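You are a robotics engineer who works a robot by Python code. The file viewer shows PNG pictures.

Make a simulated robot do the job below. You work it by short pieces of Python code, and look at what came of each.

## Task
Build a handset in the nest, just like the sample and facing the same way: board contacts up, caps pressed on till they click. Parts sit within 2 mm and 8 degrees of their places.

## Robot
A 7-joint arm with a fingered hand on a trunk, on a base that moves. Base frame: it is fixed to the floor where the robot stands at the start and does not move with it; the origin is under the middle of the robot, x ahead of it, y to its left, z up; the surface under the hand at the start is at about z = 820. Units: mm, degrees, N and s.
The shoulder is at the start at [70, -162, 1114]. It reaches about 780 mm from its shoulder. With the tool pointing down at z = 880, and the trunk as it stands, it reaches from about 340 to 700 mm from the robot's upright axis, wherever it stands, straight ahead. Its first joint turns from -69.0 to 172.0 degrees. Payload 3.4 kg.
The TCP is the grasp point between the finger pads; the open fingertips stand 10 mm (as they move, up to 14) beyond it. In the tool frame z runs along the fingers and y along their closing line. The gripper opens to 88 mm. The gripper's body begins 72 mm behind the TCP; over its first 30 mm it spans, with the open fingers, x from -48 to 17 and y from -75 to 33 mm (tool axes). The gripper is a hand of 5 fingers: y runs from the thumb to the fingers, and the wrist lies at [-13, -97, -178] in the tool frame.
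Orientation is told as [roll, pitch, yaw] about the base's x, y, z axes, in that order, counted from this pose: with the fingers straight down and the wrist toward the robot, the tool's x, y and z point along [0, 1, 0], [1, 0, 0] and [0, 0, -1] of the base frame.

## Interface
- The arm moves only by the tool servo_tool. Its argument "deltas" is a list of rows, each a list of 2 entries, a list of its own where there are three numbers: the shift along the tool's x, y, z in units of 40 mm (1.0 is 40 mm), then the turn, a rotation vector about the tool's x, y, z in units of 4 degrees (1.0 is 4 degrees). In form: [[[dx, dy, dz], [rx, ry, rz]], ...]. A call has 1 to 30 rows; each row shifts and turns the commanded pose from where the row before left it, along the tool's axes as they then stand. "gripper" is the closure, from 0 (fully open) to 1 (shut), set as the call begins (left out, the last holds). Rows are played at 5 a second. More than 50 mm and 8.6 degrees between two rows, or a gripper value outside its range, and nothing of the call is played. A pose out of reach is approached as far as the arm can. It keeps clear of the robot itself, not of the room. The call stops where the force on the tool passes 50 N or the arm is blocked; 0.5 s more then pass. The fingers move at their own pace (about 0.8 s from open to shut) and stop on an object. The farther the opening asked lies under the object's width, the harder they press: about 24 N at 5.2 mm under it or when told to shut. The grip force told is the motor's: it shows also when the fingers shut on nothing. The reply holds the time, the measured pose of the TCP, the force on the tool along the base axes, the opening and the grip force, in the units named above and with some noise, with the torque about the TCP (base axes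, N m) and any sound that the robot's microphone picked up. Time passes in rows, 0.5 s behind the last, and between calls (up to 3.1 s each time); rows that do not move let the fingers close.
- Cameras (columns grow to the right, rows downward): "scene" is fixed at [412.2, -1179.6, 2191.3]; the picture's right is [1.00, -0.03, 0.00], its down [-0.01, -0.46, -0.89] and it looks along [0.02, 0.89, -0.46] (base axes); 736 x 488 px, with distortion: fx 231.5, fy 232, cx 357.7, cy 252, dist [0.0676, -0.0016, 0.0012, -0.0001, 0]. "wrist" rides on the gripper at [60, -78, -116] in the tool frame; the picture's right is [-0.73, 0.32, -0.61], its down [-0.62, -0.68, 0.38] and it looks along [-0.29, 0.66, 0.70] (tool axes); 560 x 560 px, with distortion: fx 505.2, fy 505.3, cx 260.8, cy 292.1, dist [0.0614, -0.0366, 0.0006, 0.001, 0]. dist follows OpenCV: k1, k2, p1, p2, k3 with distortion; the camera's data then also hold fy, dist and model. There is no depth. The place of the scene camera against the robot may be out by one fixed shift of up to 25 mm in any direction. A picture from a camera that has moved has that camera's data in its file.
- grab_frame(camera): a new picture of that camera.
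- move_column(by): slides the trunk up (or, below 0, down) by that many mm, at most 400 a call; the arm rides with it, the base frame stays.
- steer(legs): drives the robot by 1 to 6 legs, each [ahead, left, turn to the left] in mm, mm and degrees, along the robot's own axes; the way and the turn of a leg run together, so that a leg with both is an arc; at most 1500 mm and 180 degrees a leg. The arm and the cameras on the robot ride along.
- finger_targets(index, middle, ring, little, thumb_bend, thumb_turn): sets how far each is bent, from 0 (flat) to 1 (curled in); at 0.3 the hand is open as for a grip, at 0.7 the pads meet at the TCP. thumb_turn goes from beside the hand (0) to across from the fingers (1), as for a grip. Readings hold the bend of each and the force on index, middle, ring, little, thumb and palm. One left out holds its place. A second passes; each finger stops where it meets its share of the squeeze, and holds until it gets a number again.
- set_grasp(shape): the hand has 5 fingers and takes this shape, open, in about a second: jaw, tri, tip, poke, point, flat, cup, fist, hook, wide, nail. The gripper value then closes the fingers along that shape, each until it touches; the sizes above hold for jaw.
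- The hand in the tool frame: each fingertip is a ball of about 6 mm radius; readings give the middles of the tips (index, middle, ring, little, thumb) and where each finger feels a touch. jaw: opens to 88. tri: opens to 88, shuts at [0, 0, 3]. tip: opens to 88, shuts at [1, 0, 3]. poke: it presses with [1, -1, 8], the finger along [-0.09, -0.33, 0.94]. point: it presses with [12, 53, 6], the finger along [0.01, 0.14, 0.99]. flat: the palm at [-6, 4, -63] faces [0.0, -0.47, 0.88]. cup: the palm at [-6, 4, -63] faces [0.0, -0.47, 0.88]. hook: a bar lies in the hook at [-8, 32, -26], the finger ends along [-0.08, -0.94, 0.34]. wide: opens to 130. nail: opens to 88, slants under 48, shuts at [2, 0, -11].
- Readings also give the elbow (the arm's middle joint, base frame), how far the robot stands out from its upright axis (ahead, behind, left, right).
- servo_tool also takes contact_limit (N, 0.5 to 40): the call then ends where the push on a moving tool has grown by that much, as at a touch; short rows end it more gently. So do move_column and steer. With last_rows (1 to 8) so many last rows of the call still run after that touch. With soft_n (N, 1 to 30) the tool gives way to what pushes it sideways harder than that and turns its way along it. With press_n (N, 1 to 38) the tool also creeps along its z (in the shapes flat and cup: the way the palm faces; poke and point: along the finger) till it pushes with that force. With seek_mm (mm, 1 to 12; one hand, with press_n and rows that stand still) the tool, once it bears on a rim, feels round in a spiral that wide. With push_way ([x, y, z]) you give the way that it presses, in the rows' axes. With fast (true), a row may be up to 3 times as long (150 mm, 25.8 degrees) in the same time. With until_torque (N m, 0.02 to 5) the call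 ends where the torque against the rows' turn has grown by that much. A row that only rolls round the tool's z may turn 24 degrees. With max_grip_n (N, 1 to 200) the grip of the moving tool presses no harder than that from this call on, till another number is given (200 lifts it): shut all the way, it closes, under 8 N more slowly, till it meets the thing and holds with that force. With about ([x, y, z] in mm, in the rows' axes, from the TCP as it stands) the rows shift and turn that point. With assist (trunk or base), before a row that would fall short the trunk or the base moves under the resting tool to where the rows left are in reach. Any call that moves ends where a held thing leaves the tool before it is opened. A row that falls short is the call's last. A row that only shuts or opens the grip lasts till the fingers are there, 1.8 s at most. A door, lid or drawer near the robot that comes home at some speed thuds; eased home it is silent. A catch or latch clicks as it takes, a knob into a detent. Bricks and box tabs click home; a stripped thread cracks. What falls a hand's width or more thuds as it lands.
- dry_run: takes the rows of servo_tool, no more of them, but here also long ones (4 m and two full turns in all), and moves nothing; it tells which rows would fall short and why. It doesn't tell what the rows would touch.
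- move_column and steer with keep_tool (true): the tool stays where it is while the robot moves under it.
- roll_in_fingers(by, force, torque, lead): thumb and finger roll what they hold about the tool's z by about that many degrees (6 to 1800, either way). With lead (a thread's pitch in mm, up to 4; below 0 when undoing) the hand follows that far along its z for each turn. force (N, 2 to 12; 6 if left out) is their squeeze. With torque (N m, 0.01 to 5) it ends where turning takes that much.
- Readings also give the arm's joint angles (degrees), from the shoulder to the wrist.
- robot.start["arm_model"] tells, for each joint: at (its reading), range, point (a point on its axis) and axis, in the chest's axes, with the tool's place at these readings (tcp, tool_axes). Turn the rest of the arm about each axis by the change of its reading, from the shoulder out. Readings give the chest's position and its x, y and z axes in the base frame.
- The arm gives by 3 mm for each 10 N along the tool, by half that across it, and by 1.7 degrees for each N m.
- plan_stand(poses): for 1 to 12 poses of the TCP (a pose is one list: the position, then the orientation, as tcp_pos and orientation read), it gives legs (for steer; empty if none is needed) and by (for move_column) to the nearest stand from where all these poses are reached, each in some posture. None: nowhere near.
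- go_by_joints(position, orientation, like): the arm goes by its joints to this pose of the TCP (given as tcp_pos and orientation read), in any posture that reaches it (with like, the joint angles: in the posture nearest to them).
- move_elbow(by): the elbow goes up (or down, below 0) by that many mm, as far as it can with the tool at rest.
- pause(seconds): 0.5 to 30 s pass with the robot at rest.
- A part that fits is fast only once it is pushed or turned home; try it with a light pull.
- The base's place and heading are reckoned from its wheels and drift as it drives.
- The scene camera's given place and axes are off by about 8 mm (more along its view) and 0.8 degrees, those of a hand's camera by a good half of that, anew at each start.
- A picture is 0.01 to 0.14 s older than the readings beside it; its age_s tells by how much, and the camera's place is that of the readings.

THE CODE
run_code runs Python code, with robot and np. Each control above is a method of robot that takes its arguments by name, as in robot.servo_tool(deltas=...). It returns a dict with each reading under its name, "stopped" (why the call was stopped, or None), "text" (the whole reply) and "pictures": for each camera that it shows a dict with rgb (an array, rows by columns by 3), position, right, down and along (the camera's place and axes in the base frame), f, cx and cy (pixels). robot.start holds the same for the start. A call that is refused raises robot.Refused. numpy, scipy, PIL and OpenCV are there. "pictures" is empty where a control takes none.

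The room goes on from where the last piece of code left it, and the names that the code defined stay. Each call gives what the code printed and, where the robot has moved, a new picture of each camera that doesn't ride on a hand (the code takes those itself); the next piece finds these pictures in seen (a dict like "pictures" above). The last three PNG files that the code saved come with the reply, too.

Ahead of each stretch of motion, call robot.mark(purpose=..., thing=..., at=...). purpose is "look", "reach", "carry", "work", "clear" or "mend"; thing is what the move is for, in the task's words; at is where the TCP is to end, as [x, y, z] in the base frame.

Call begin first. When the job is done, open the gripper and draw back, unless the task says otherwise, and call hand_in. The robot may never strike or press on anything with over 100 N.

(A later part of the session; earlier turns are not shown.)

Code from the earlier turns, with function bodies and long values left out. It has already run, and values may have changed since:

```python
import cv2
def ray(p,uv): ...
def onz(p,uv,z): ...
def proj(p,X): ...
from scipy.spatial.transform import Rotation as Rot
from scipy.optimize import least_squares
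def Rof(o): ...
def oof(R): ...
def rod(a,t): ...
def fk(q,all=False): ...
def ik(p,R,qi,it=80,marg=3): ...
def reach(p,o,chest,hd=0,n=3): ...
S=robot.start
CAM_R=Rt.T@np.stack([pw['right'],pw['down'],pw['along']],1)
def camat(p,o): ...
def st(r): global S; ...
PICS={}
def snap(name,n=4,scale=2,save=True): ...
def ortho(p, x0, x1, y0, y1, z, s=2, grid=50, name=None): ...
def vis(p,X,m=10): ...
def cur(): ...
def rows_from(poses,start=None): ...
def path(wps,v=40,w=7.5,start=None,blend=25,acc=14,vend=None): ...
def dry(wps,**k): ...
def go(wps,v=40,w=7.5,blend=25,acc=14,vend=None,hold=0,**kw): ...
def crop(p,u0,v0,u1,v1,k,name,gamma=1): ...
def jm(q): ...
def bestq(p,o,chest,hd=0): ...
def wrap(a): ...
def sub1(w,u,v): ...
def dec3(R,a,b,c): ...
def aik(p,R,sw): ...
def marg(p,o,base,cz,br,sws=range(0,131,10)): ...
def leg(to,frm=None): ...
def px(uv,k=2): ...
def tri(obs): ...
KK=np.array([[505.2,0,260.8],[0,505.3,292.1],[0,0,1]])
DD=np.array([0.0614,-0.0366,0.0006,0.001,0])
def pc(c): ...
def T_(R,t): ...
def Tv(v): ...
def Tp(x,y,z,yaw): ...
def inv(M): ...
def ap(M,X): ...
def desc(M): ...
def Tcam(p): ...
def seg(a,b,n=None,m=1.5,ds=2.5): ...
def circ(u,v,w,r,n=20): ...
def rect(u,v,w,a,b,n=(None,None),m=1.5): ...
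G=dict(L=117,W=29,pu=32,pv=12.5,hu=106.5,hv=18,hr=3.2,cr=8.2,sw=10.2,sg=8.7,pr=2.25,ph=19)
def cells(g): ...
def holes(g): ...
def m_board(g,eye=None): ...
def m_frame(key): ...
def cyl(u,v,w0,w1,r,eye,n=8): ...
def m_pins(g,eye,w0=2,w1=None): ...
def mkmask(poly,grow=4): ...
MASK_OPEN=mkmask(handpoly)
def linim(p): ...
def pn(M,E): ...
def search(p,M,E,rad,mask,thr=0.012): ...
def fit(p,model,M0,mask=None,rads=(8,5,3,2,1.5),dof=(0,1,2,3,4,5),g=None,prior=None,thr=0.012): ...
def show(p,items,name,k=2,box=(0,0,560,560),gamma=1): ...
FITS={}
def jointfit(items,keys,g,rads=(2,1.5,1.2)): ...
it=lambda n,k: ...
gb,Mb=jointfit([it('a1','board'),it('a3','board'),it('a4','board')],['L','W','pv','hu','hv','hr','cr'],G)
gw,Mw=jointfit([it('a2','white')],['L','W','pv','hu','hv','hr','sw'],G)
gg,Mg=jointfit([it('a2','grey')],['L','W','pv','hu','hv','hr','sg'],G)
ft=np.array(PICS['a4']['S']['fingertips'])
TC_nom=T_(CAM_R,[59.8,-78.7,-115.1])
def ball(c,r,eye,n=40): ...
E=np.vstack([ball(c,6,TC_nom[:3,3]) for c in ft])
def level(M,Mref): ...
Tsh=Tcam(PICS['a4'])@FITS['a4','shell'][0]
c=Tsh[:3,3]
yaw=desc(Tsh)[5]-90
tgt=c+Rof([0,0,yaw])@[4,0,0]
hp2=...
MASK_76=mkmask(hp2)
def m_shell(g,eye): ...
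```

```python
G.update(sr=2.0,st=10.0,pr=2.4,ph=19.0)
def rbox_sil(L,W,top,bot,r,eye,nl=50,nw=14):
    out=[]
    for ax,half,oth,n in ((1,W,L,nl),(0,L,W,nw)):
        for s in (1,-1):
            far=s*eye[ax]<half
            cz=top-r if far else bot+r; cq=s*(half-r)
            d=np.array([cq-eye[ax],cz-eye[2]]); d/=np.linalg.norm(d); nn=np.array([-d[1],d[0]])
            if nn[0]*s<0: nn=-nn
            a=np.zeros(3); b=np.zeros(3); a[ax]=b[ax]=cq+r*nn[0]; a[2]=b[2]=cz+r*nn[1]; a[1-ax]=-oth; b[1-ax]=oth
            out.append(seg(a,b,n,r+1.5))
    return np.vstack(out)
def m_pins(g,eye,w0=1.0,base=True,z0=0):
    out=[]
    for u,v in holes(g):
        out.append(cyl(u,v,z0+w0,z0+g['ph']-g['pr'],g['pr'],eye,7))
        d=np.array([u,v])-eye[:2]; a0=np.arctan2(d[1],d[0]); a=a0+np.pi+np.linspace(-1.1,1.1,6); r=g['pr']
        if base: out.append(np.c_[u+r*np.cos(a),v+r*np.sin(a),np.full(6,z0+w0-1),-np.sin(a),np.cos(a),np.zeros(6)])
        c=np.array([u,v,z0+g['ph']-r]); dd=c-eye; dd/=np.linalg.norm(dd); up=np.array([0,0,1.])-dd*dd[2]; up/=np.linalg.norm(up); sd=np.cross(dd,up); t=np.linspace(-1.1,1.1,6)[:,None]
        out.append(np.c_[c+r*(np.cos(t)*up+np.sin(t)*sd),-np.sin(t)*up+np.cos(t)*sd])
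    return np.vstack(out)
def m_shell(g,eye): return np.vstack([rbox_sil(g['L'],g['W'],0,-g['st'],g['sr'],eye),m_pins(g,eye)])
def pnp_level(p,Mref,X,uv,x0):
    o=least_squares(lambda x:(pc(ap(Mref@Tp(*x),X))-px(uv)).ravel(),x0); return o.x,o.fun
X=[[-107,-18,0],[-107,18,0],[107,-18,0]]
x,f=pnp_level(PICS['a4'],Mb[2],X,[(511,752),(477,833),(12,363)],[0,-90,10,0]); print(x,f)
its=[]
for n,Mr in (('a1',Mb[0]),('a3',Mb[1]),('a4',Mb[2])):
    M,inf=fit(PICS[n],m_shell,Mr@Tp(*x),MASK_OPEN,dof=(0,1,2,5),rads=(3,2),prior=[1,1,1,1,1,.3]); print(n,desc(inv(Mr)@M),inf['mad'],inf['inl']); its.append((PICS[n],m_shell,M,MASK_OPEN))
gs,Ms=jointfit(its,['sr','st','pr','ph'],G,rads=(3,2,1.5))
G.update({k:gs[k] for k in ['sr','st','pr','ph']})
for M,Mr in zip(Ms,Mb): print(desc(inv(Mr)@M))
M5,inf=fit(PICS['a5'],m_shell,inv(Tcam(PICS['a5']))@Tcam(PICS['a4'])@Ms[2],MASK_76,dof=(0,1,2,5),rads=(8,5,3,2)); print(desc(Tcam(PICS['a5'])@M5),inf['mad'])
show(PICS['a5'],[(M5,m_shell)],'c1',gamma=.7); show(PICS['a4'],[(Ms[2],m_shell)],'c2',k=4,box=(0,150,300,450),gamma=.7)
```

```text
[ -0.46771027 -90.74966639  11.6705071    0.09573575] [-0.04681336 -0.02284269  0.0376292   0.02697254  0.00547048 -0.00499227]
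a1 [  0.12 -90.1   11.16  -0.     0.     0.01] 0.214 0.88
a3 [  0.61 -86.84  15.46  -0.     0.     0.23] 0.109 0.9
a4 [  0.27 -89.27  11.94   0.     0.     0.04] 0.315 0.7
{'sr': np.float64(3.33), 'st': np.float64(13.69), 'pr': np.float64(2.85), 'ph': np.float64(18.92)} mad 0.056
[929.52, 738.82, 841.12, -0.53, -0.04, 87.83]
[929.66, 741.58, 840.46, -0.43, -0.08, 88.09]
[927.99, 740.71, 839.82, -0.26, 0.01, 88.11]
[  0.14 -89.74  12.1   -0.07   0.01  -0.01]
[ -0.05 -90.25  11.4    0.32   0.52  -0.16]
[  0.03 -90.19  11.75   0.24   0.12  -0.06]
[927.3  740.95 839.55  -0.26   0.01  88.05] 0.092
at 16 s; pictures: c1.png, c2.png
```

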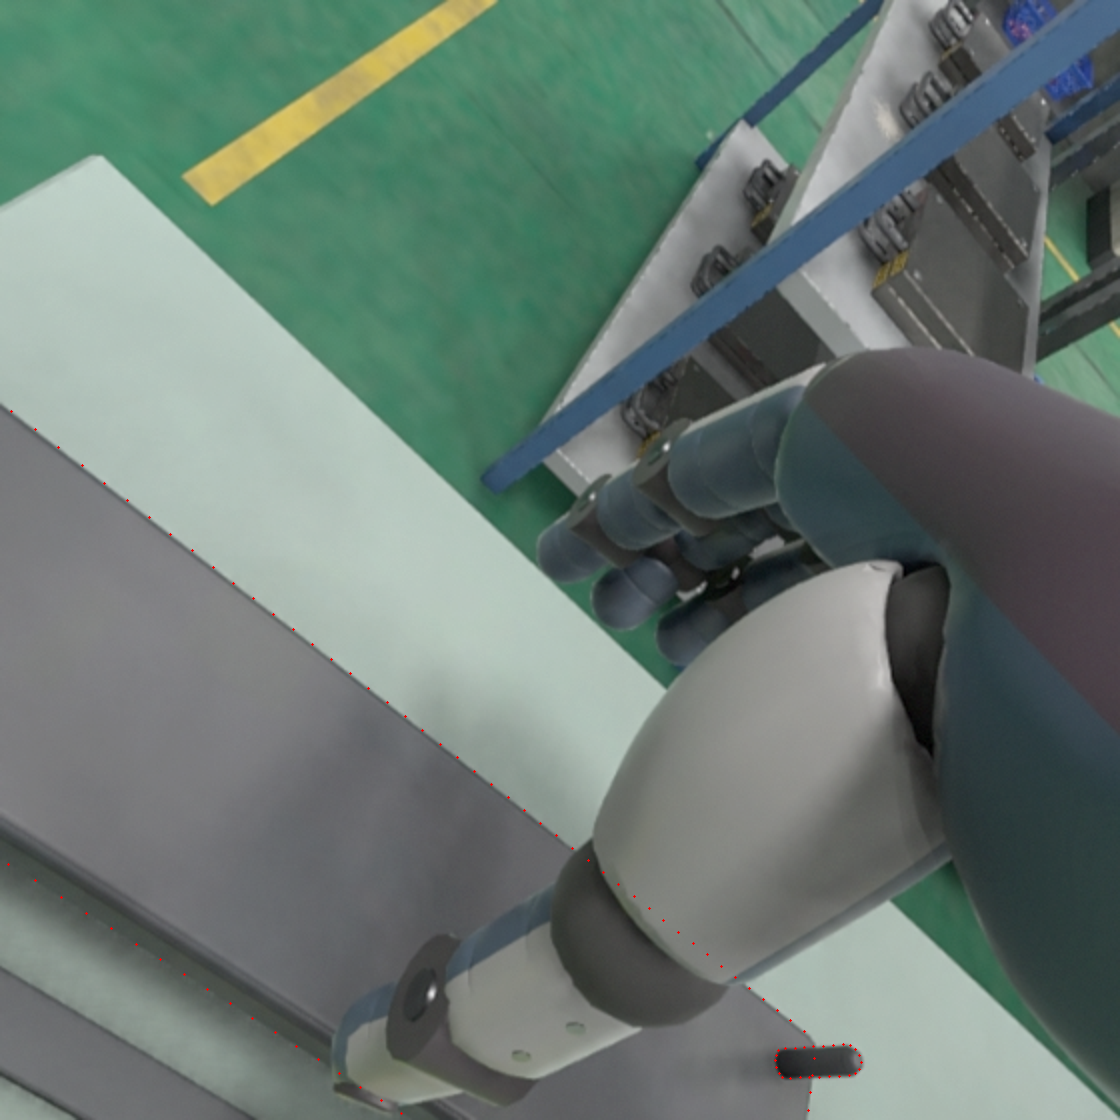

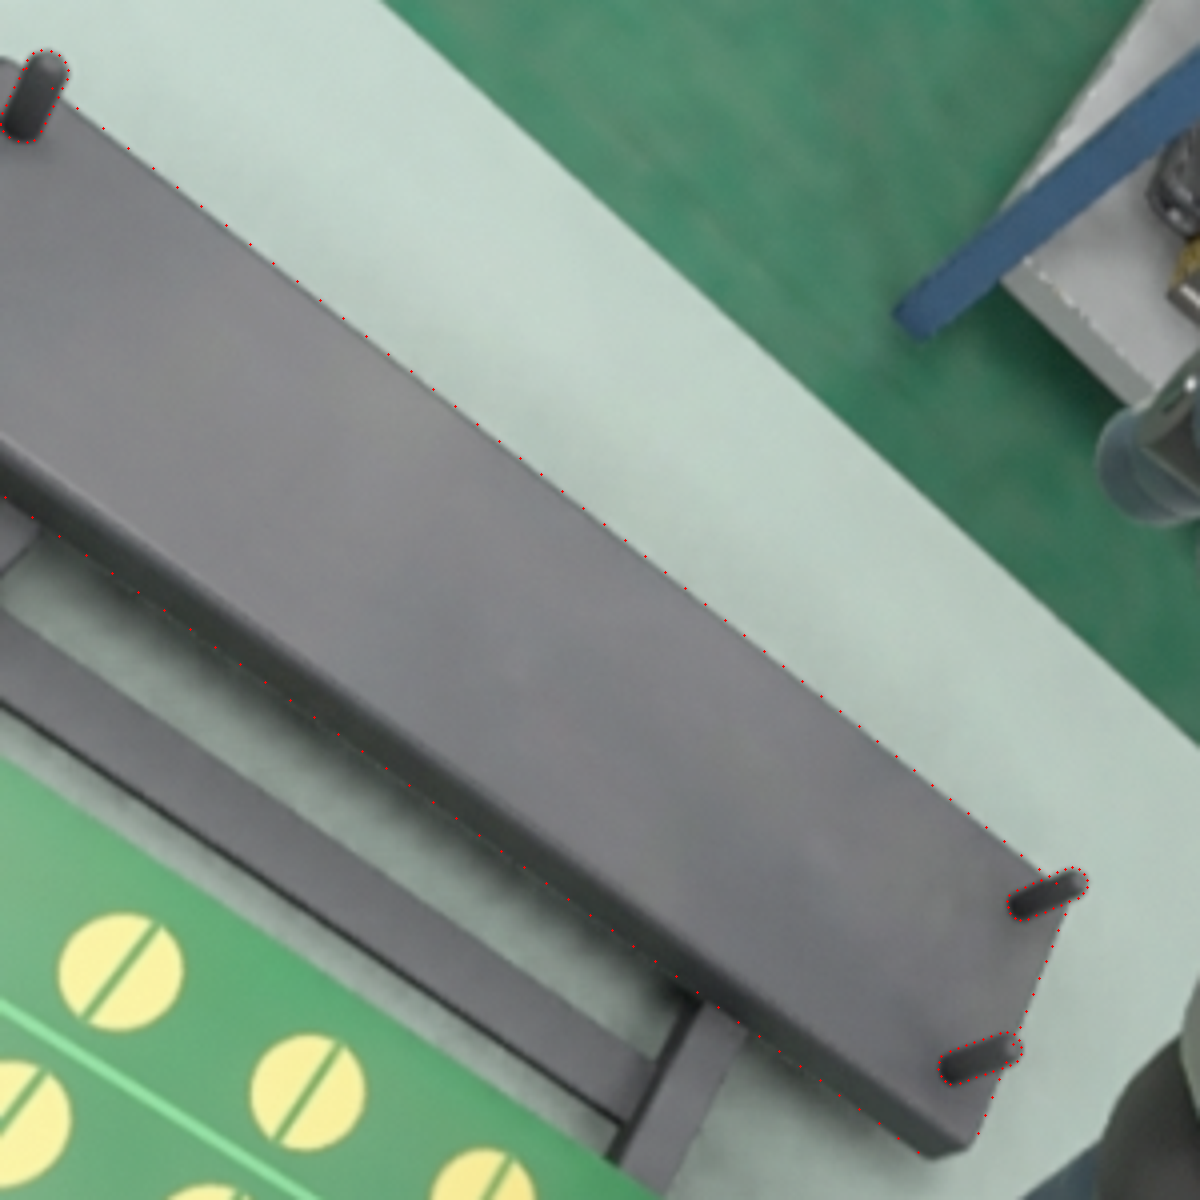

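```python
Z=[[0,0,0],[0,0,0]]
def fin():
    print('tips',S['fingertips'],'ff',S['finger forces'],'tq',S['ft_torque'])
def grip(g,n=1,**kw):
    r=st(robot.servo_tool(deltas=[Z]*n,gripper=g,**kw)); fin(); return r
go([([926.8,744.9,836.5],[0,0,-1.9])],v=20,acc=10,vend=5)
snap('a6',n=1)
grip(1.0,max_grip_n=18)
snap('a7',n=1); print(S['text'])
```

```text
{'time': 17.1, 'stopped': None, 'tcp_pos': [926.3, 744.9, 838.0], 'orientation': [-0.1, -0.5, -1.9], 'force': [1.2, 0.0, -0.1], 'opening': 75.2, 'gripper_force': 0.1, 'robot x, y, heading': [182.3, 722.8, 28.4], 'joint angles': [91.9, 36.7, -121.3, 55.5, 71.7, -44.5, 67.0]}
{'time': 18.9, 'stopped': None, 'tcp_pos': [927.1, 746.4, 837.7], 'orientation': [-0.1, -0.5, -1.9], 'force': [0.0, 0.1, -0.2], 'opening': 52.2, 'gripper_force': 17.7, 'robot x, y, heading': [182.3, 722.8, 28.4], 'joint angles': [91.8, 36.6, -121.2, 55.3, 71.8, -44.5, 66.8]}
tips [[4.9, 26.5, 3.4], [-9.0, 26.7, 3.4], [-23.1, 25.6, 0.6], [-35.4, 24.9, -9.9], [0.6, -39.3, 2.0]] ff [5.2, 2.1, 2.1, 0.3, 9.8, 0.0] tq [0.04, 0.06, -0.01]
time: 18.9
tcp_pos: [927.1, 746.4, 837.7]
orientation: [-0.1, -0.5, -1.9]
force: [0.0, 0.1, -0.2]
mean force: [0.2, 0.02, -0.04]
ft_torque: [0.04, 0.06, -0.01]
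opening: 52.2
gripper_force: 17.7
shape: jaw
bend: [0.51, 0.51, 0.52, 0.55, 0.42, 0.98]
finger forces: [5.2, 2.1, 2.1, 0.3, 9.8, 0.0]
fingertips: [[4.9, 26.5, 3.4], [-9.0, 26.7, 3.4], [-23.1, 25.6, 0.6], [-35.4, 24.9, -9.9], [0.6, -39.3, 2.0]]
touch: [[5.2, 22.7, 3.3], [-8.9, 23.2, 3.1], [-23.3, 22.1, 1.5], -, [1.2, -35.5, 2.2]]
joint angles: [91.8, 36.6, -121.2, 55.3, 71.8, -44.5, 66.8]
elbow: [630.9, 590.5, 1114.1]
joints allow a turn about the tool's z of: [40.0, -30.0]
trunk travel left (down, up): [-600.0, 340.0]
robot x, y, heading: [182.3, 722.8, 28.4]
stands out: [715.0, 261.0, 261.0, 400.0]
chest position: [183.3, 720.9, 1117.6]
chest axes: [[0.8806, 0.4739, -0.0011], [-0.4739, 0.8806, 0.0018], [0.0019, -0.0011, 1.0]]
at 19 s; pictures: scene, a6.png, a7.png
```

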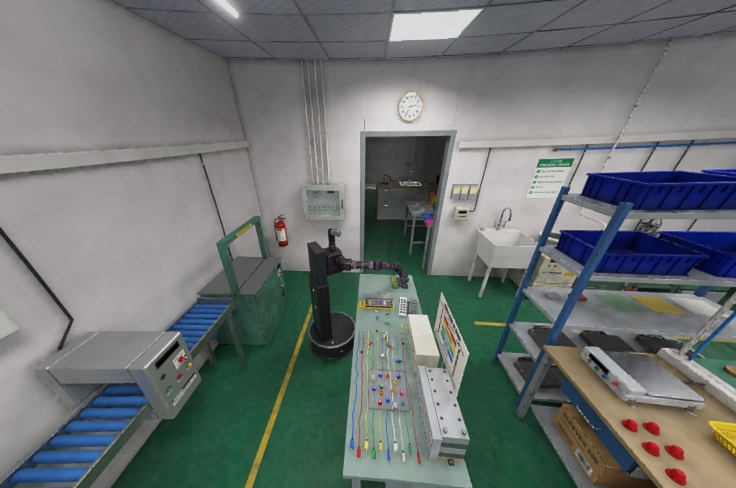

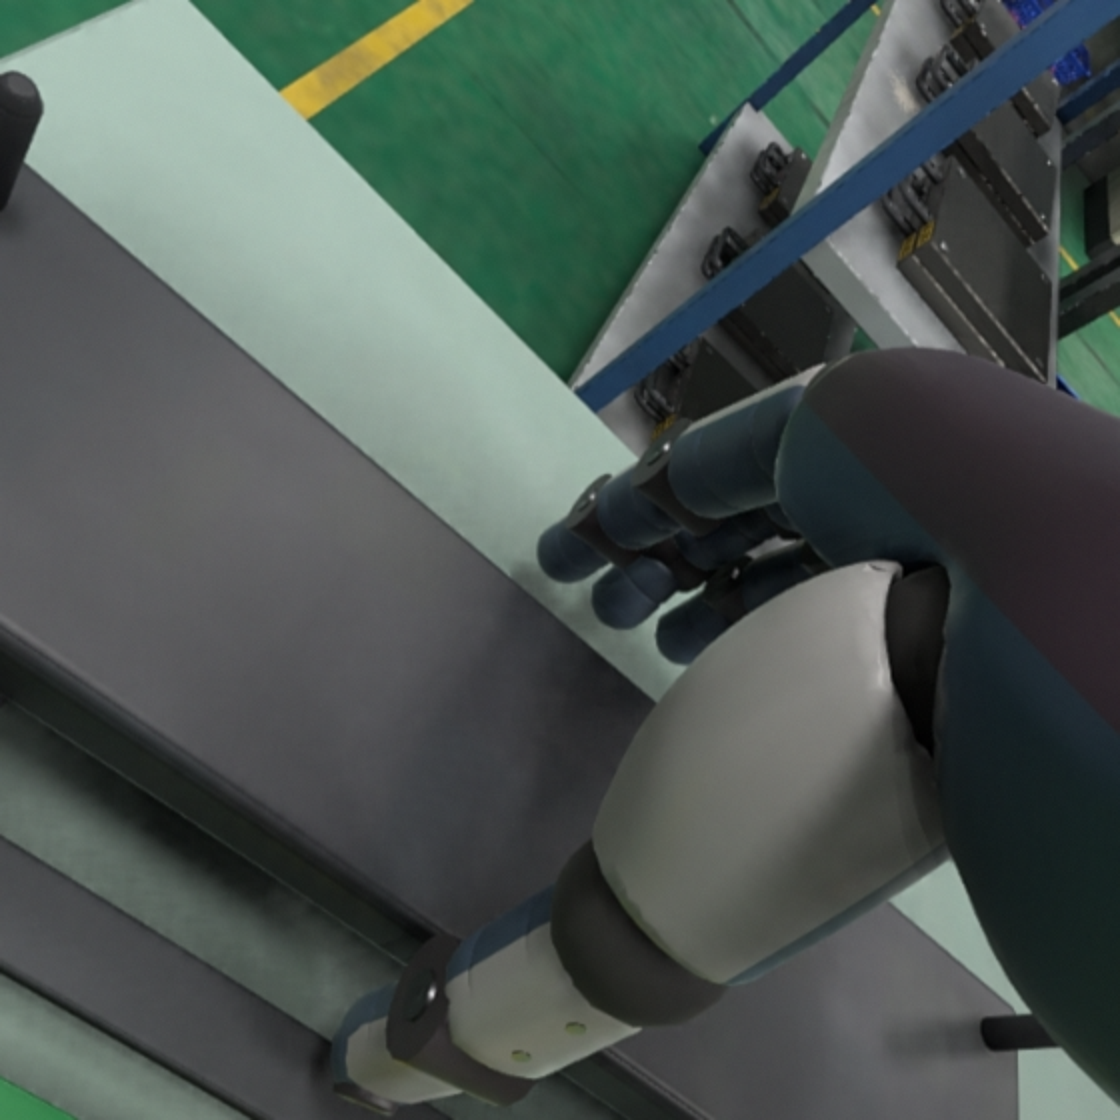

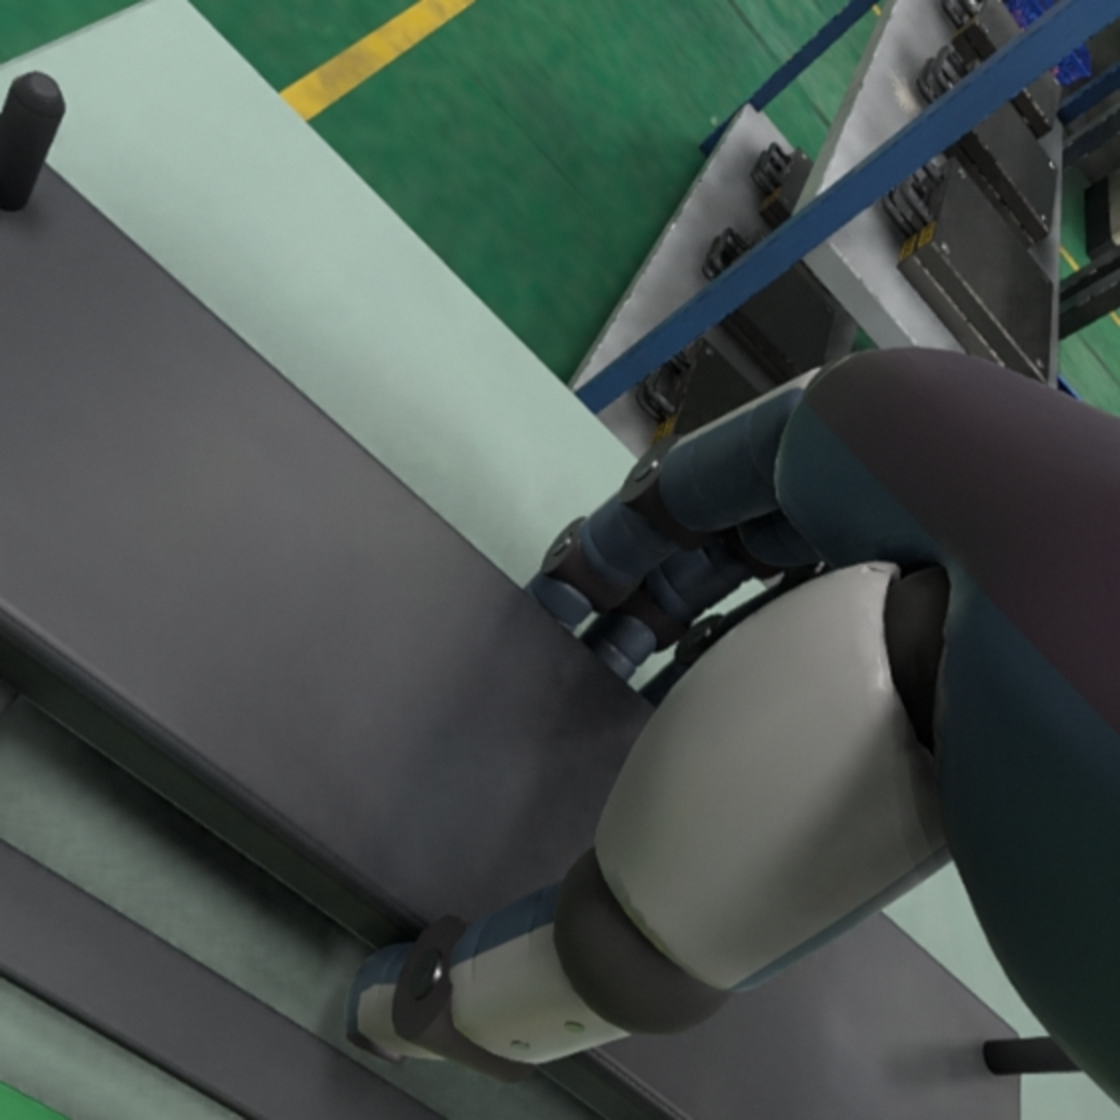

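```python
hp3=[[170,530],[170,480],[215,455],[272,440],[280,418],[297,410],[300,380],[318,350],[290,320],[258,295],[285,255],[330,215],[400,185],[430,172],[480,175],[560,205],[560,560],[490,510],[465,440],[365,500],[330,522],[270,545],[230,545]]
MASK_58=mkmask(hp3)
TC=TC_nom.copy()
def Ttool(s): return T_(Rof(s['orientation']),s['tcp_pos'])
for n,mk_ in (('a6',MASK_76),('a7',MASK_58)):
    p=PICS[n]; M0=inv(Tcam(p))@Tcam(PICS['a5'])@M5
    if n=='a7': M0=M@Tp(0,0,0,-1.5)
    M,inf=fit(p,m_shell,M0,mk_,rads=(12,8,5,3,2),prior=[5,5,5,1,1,3]); FITS[n,'shell']=(M,m_shell)
    print(n,'world',desc(Tcam(p)@M),'tool',desc(TC@M),inf['mad'],inf['inl'])
    show(p,[(M,m_shell),(inv(TC),np.vstack([ball(c,6,TC[:3,3]) for c in p['S']['fingertips']]))],'f'+n,gamma=.7)
```

```text
a6 world [926.82 739.85 840.83  -0.5   -0.35  88.45] tool [  -5.55   -0.47   -2.8  -179.71    0.22   -0.38] 0.108 0.91
a7 world [926.51 740.54 839.47  -0.39  -0.47  86.83] tool [  -6.11   -1.11   -2.7  -179.74    0.26    1.31] 0.151 0.9
at 19 s; pictures: fa6.png, fa7.png
```

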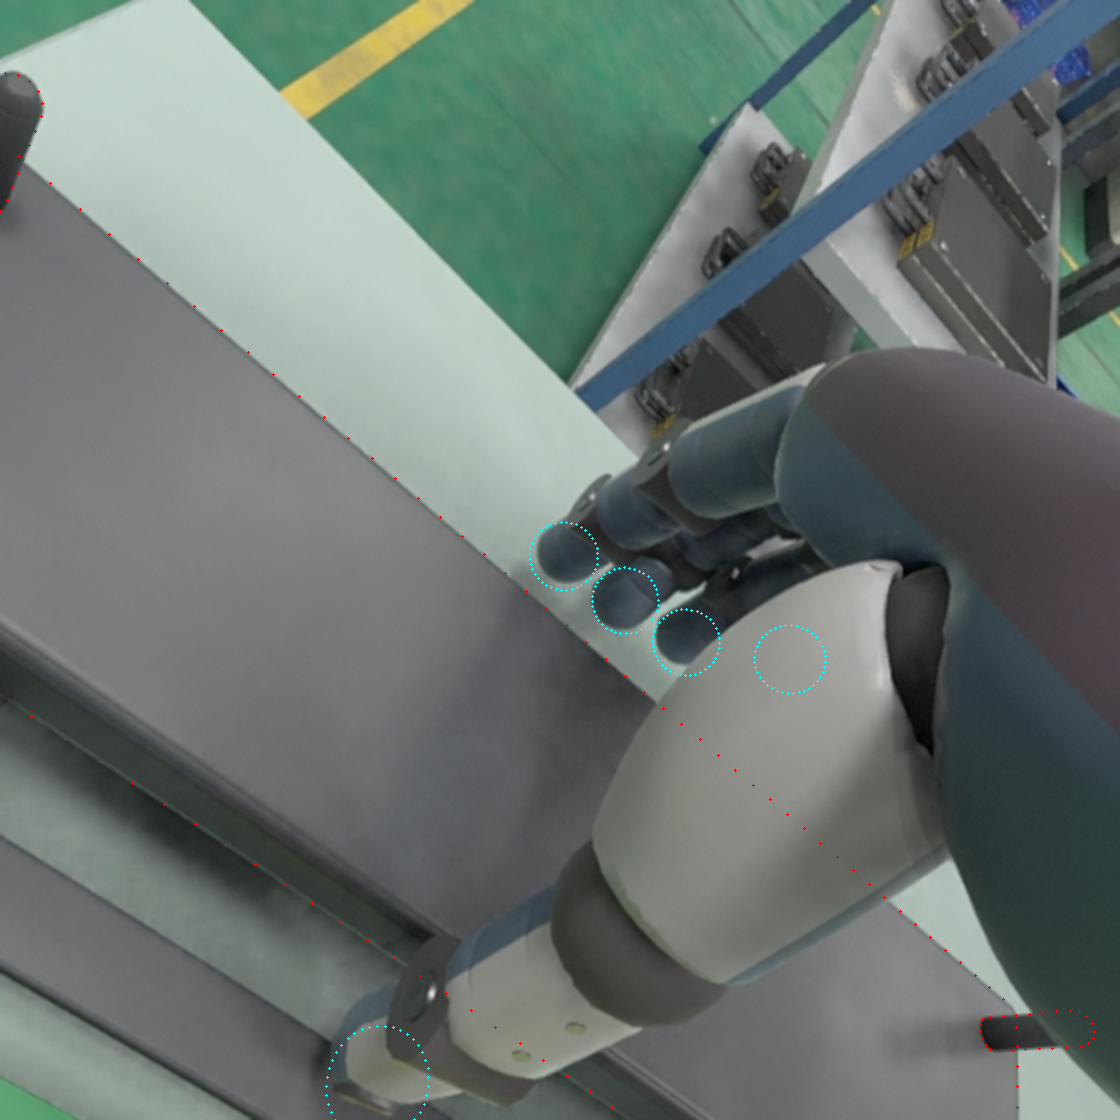

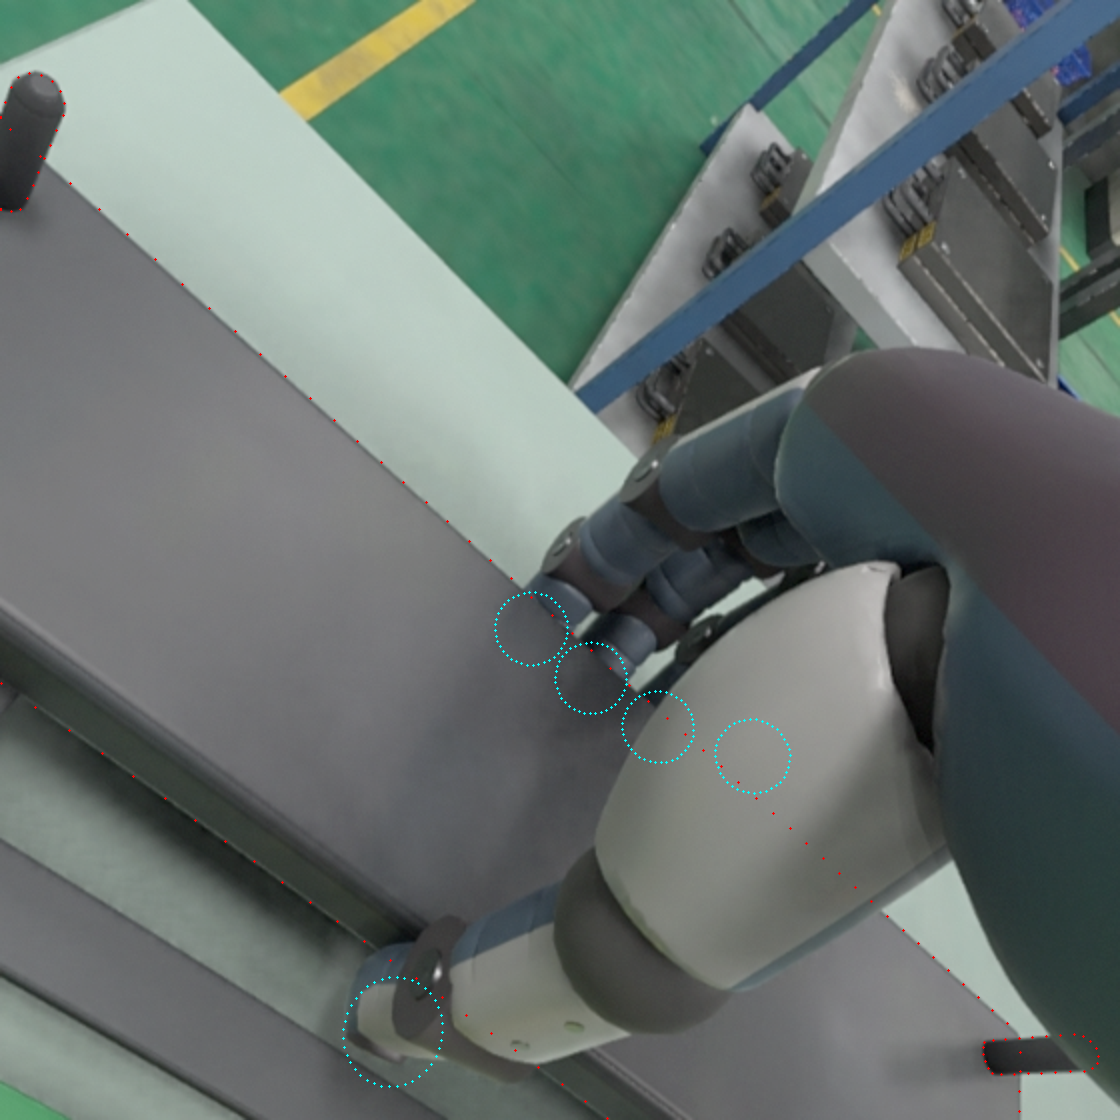

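```python
crop(PICS['a1'],170,315,280,425,10,'c1',1.5)
crop(PICS['a1'],30,460,140,560,10,'c2',1.5)
crop(PICS['a2'],0,130,110,340,6,'c3',1.5)
```

```text
at 19 s; pictures: c1.png, c2.png, c3.png
```

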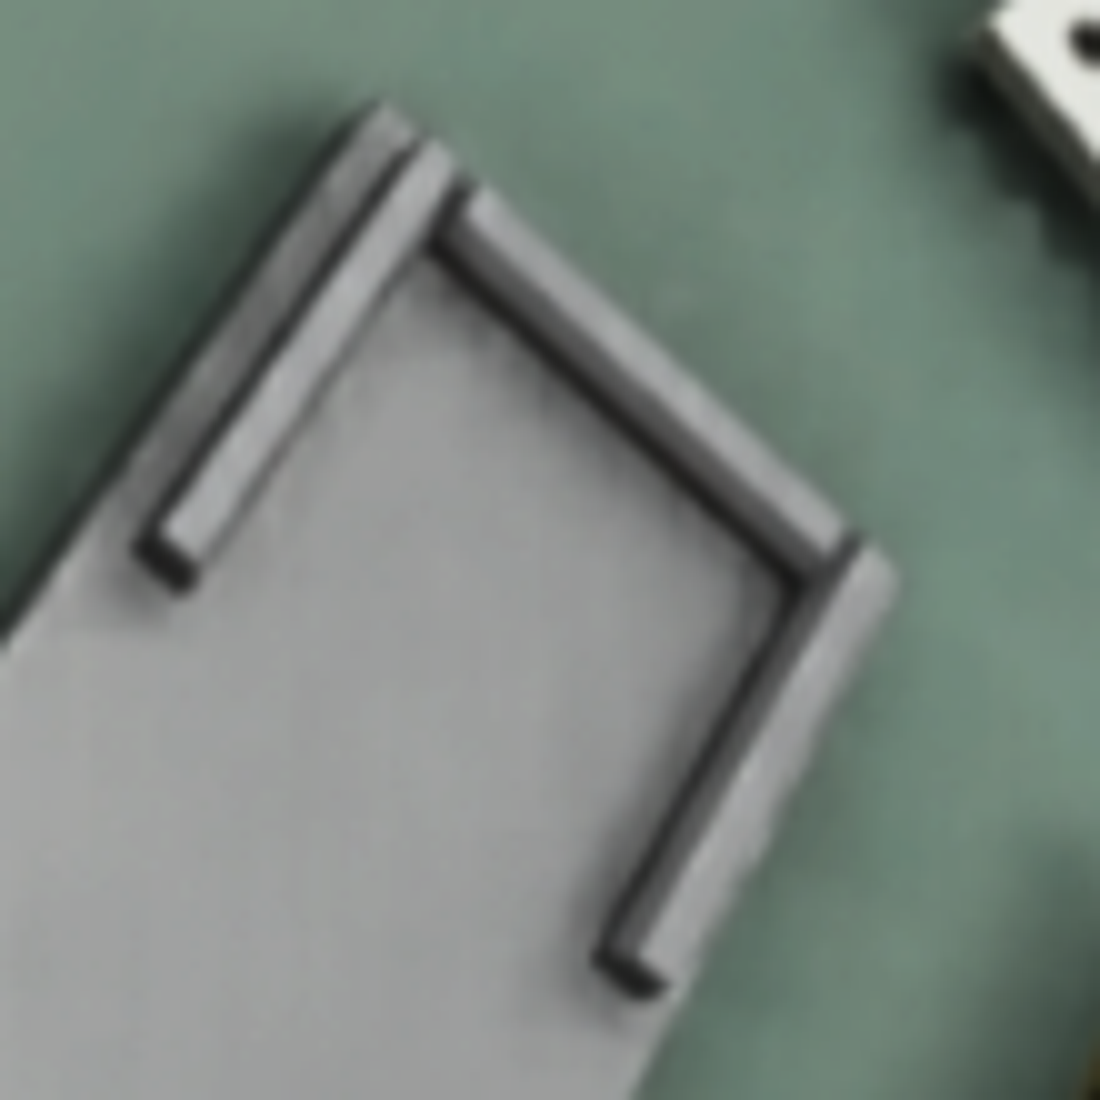

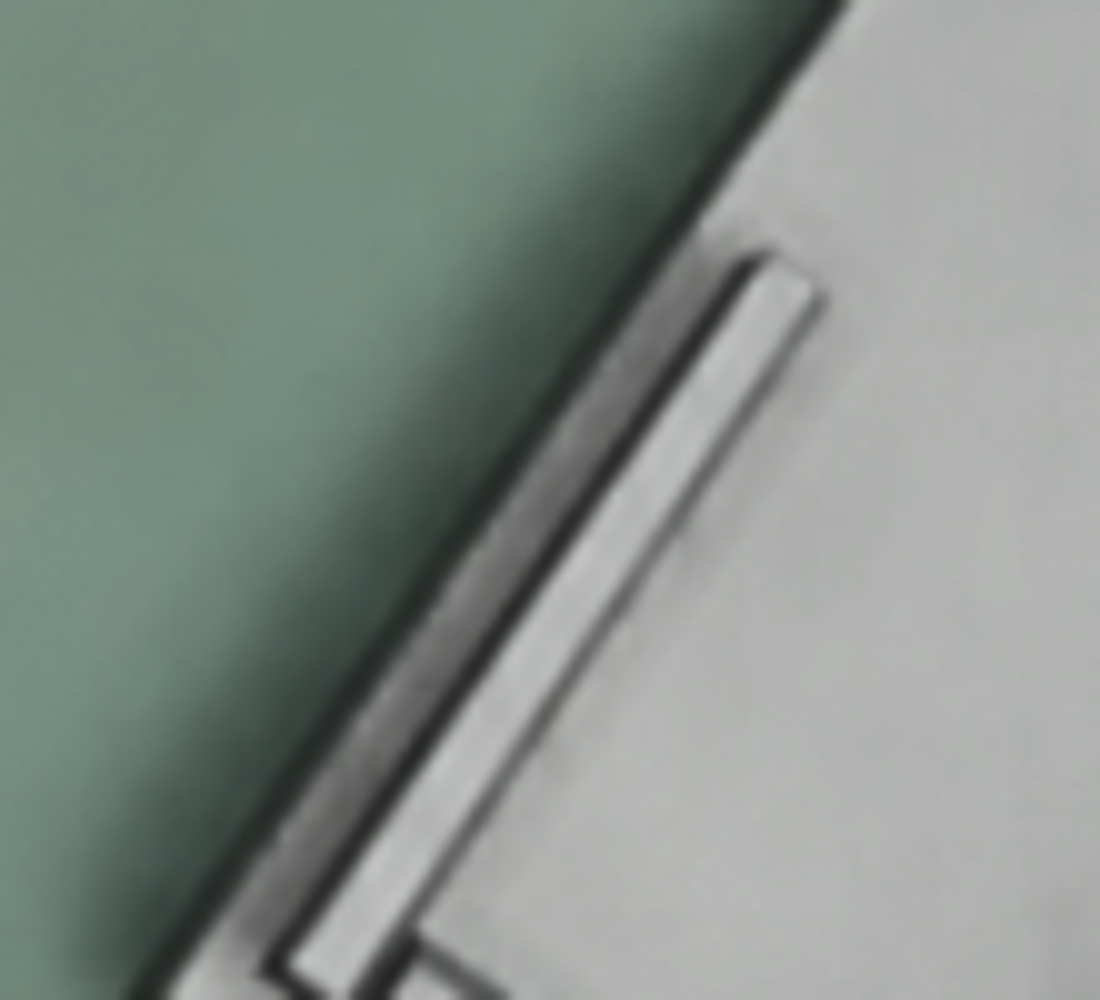

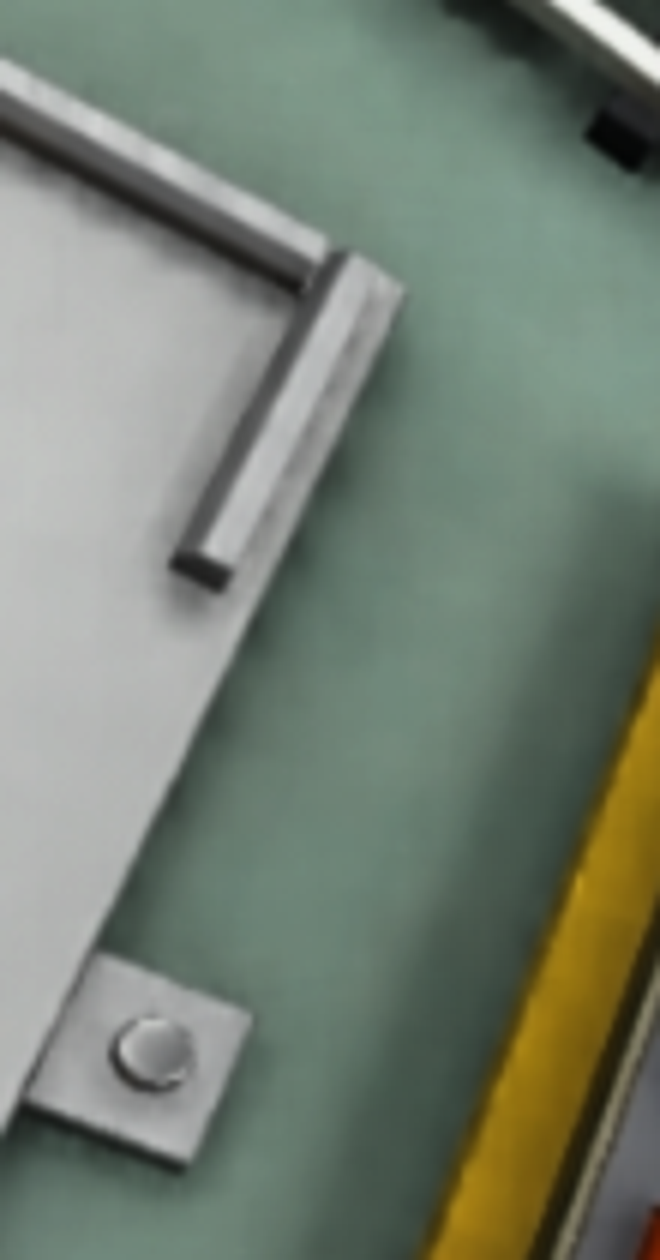

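```python
def Ttool_p(p):
    "tool pose of a picture: mean of the reading and of the pose that the picture carries"
    A=Ttool(p['S']); Bm=Tcam(p)@inv(TC_given); D=inv(A)@Bm
    return A@T_(Rot.from_rotvec(Rot.from_matrix(D[:3,:3]).as_rotvec()/2).as_matrix(),D[:3,3]/2)
Ds=[inv(Ttool(PICS[n]['S']))@Tcam(PICS[n]) for n in ['a1','a2','a3','a4','a5','a6','a7']]
TC_given=T_(Rot.from_matrix([d[:3,:3] for d in Ds]).mean().as_matrix(),np.mean([d[:3,3] for d in Ds],0)); print(TC_given, np.std([d[:3,3] for d in Ds],0))
for sgn in (0,):
    TC=Tv([2,-5.2,-3.3,.4,0,0])@TC_given
    for n,M in (('a1',Mb[0]),('a3',Mb[1]),('a4',Mb[2]),('a2',Mw[0]),('a2',Mg[0]),('a6',FITS['a6','shell'][0])): print(n,desc(Ttool_p(PICS[n])@TC@M))
def CW(p): return Ttool_p(p)@TC
def rays(uv): 
    n=cv2.undistortPoints(np.array(uv,float).reshape(-1,1,2),KK,DD).reshape(-1,2); return np.c_[n,np.ones(len(n))]
def hit(Mcw,uv,z):
    d=rays(uv)@Mcw[:3,:3].T; o=Mcw[:3,3]; return o+d*((z-o[2])/d[:,2])[:,None]
def tri2(obs):
    A=np.zeros((3,3)); b=np.zeros(3)
    for C,uv in obs:
        d=C[:3,:3]@rays([uv])[0]; d/=np.linalg.norm(d); M=np.eye(3)-np.outer(d,d); A+=M; b+=M@C[:3,3]
    X=np.linalg.solve(A,b); return X.round(1),[(pc(ap(inv(C),[X]))[0]-uv).round(1).tolist() for C,uv in obs]
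cz=lambda uv,o,k:(np.array(uv,float)+.5)/k-.5+o
C1,C2=CW(PICS['a1']),CW(PICS['a2'])
print('wall top end inner',tri2([(C1,cz((638,955),(170,315),10)),(C2,cz((204,551),(0,130),6))]))
print('wall top end outer',tri2([(C1,cz((672,984),(170,315),10)),(C2,cz((235,567),(0,130),6))]))
print('wall foot inner',tri2([(C1,cz((592,958),(170,315),10)),(C2,cz((170,565),(0,130),6))]))
print('wall foot outer',tri2([(C1,cz((645,1002),(170,315),10)),(C2,cz((222,593),(0,130),6))]))
print('plate corner',tri2([(C1,cz((902,575),(170,315),10)),(C2,cz((406,289),(0,130),6))]))
print('white hole',tri2([(C1,px((584,607))),(C2,px((195,186)))]))
```

```text
[[  -0.72578827   -0.62354231   -0.29056216   59.81395548]
 [   0.32186341   -0.68109885    0.65765363  -78.57712362]
 [  -0.60797642    0.38379597    0.69502901 -114.77126519]
 [   0.            0.            0.            1.        ]] [0.54578019 0.86621623 0.74680017]
a1 [832.09 744.03 830.44  -0.12  -0.05  87.86]
a3 [832.57 745.74 830.06  -0.36  -0.52  88.24]
a4 [832.32 745.57 830.78  -0.14  -0.12  88.1 ]
a2 [845.59 374.25 834.11   0.13   0.03  76.07]
a2 [932.64 352.77 832.51   0.02  -0.03  76.13]
a6 [921.4  742.02 843.93  -0.06  -0.33  88.5 ]
wall top end inner (array([717.2, 488.4, 830.6]), [[0.4, -0.4], [-0.4, 0.6]])
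wall top end outer (array([715.8, 484.3, 832.2]), [[0.3, -0.3], [-0.3, 0.5]])
wall foot inner (array([715.8, 491.3, 826.4]), [[0.3, -0.3], [-0.3, 0.4]])
wall foot outer (array([714.7, 484. , 827.1]), [[0.1, -0.1], [-0.1, 0.1]])
plate corner (array([780.9, 473.8, 823.4]), [[0.1, -0.0], [-0.1, 0.1]])
white hole (array([891.9, 473.5, 830.6]), [[0.1, -0.1], [-0.1, 0.1]])
at 19 s; pictures: none, as the robot has not moved
```

```python
print(hit(C1,[cz(u,(170,315),10) for u in [(158,530),(200,560),(425,140),(462,168),(638,955),(672,984),(462,213),(485,185),(820,560),(845,530),(865,540)]],831).round(1))
print(hit(C1,[cz(u,(30,460),10) for u in [(775,250),(820,288),(288,965),(392,985)]],831).round(1))
print(hit(C1,[cz(u,(170,315),10) for u in [(385,98),(902,575),(5,650),(640,1095)]]+[cz(u,(30,460),10) for u in [(850,3),(170,995)]],825).round(1))
print(hit(C1,px([(261,793),(293,820),(230,831),(268,861),(264,822)]),824).round(1), hit(C2,[cz(u,(0,130),6) for u in [(252,1018),(188,1163),(157,1050)]],824).round(1))
G.update(nL=129,nW=41,wh=6,wi=32,wo=36.5,w0=65,w1=125.5,ei=121,eo=125.5,ev=29.5,lu=12,lv=62,lz=-1.5)
def m_nest(g,eye):
    o=[rect(0,0,0,g['nL'],g['nW'],(70,20),2)]; h=g['wh']
    keep=~((np.abs(o[0][:,0])>g['w0']-12)&(o[0][:,1]*np.sign(eye[1])<0)&(abs(eye[1])>60))&(np.abs(o[0][:,3])>.5); o[0]=o[0][keep]
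    for a in (1,-1):
        for b in (1,-1):
            o.append(rect(a*(g['w0']+g['w1'])/2,b*(g['wi']+g['wo'])/2,h,(g['w1']-g['w0'])/2,(g['wo']-g['wi'])/2,(20,4),1))
        o.append(rect(a*(g['ei']+g['eo'])/2,0,h,(g['eo']-g['ei'])/2,g['ev'],(2,20),1.5))
        o+= [seg([-g['lu'],a*g['lv'],g['lz']],[g['lu'],a*g['lv'],g['lz']],8)]+[seg([s*g['lu'],a*(g['nW']+5),g['lz']],[s*g['lu'],a*g['lv'],g['lz']],7) for s in (1,-1)]
    return np.vstack(o)
Tn0=Tp(653,528,825,-4.3)
show(PICS['a1'],[(inv(C1)@Tn0,m_nest)],'c1',k=4,box=(20,300,300,560))
```

```text
[[721.9 558.  831. ]
 [722.1 552.4 831. ]
 [781.  552.7 831. ]
 [781.2 547.3 831. ]
 [716.3 488.9 831. ]
 [716.  483.9 831. ]
 [776.4 544.9 831. ]
 [781.3 544.  831. ]
 [770.  487.9 831. ]
 [775.3 486.5 831. ]
 [776.  483.7 831. ]]
[[589.  568.5 831. ]
 [588.4 563.5 831. ]
 [529.  573.9 831. ]
 [531.2 566.  831. ]]
[[786.4 557.2 825. ]
 [779.7 474.6 825. ]
 [704.1 564.  825. ]
 [706.7 479.3 825. ]
 [610.7 572.  825. ]
 [524.7 579.  825. ]]
[[666.4 589.6 824. ]
 [664.7 569.5 824. ]
 [643.4 592.6 824. ]
 [641.9 570.1 824. ]
 [655.8 581.2 824. ]] [[656.2 462.8 824. ]
 [633.7 464.6 824. ]
 [647.4 472.5 824. ]]
at 19 s; pictures: c1.png
```

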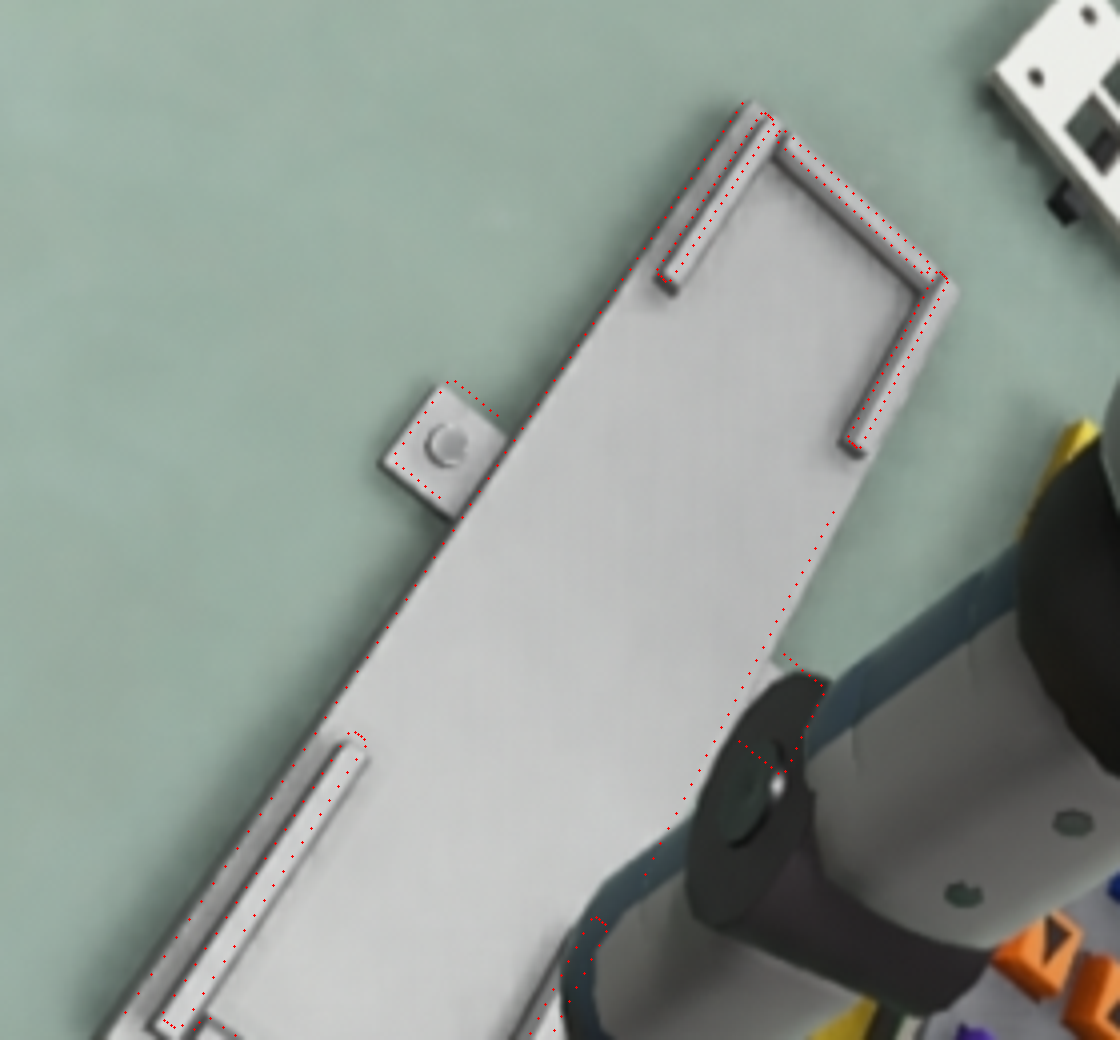

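```python
G.update(nL=130,nW=41.5,wh=6,wi=32,wo=37,w0=66.9,w1=126.3,ei=121.7,eo=126.5,ev=29.3,lu=11.5,lv=63.5,lz=-1)
def m_nest(g,eye):
    h=g['wh']; o=[]
    for b in (1,-1):
        o.append(seg([-52,b*g['nW'],0],[52,b*g['nW'],0],40))
        if b*eye[1]>0:
            o+=[seg([a*54,b*g['nW'],0],[a*126,b*g['nW'],0],24) for a in (1,-1)]
    for a in (1,-1):
        for b in (1,-1):
            o.append(rect(a*(g['w0']+g['w1'])/2,b*(g['wi']+g['wo'])/2,h,(g['w1']-g['w0'])/2,(g['wo']-g['wi'])/2,(20,4),1))
        o.append(rect(a*(g['ei']+g['eo'])/2,0,h,(g['eo']-g['ei'])/2,g['ev'],(2,20),1.5))
        o+= [seg([-g['lu'],a*g['lv'],g['lz']],[g['lu'],a*g['lv'],g['lz']],8)]+[seg([s*g['lu'],a*(g['nW']+5),g['lz']],[s*g['lu'],a*g['lv'],g['lz']],7) for s in (1,-1)]
    return np.vstack(o)
Tn0=Tp(652.5,526.2,825,-4.63); its=[]
for n,C in (('a1',C1),('a2',C2)):
    M,inf=fit(PICS[n],m_nest,inv(C)@Tn0,MASK_OPEN,dof=(0,1,5),rads=(2.5,2,1.5),prior=[1,1,1,1,1,.3]); print(desc(C@M),inf['mad'],inf['inl']); its.append((PICS[n],m_nest,M,MASK_OPEN))
show(PICS['a1'],[(its[0][2],m_nest)],'c1',k=4,box=(20,300,300,560))
Tb1=C1@Mb[0]; Tb4=CW(PICS['a4'])@Mb[2]
d=desc(Tb4)-desc(Tb1); print(d)
Tn=Tp(*Tb4[:2,3],0,desc(Tb4)[5])@inv(Tp(*Tb1[:2,3],0,desc(Tb1)[5]))@C1@its[0][2]; print('nest now',desc(Tn))
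H=TC@FITS['a7','shell'][0]; print('shell in hand',desc(H))
```

```text
[652.49 526.7  825.     0.     0.    -4.93] 0.276 0.78
[653.5  526.34 825.     0.     0.    -4.86] 0.129 0.95
[ 0.23  1.54  0.34 -0.02 -0.07  0.24]
nest now [653.64 527.49 825.     0.     0.    -4.69]
shell in hand [  -3.64   -5.68   -5.74 -179.53    0.43    1.23]
at 19 s; pictures: c1.png
```

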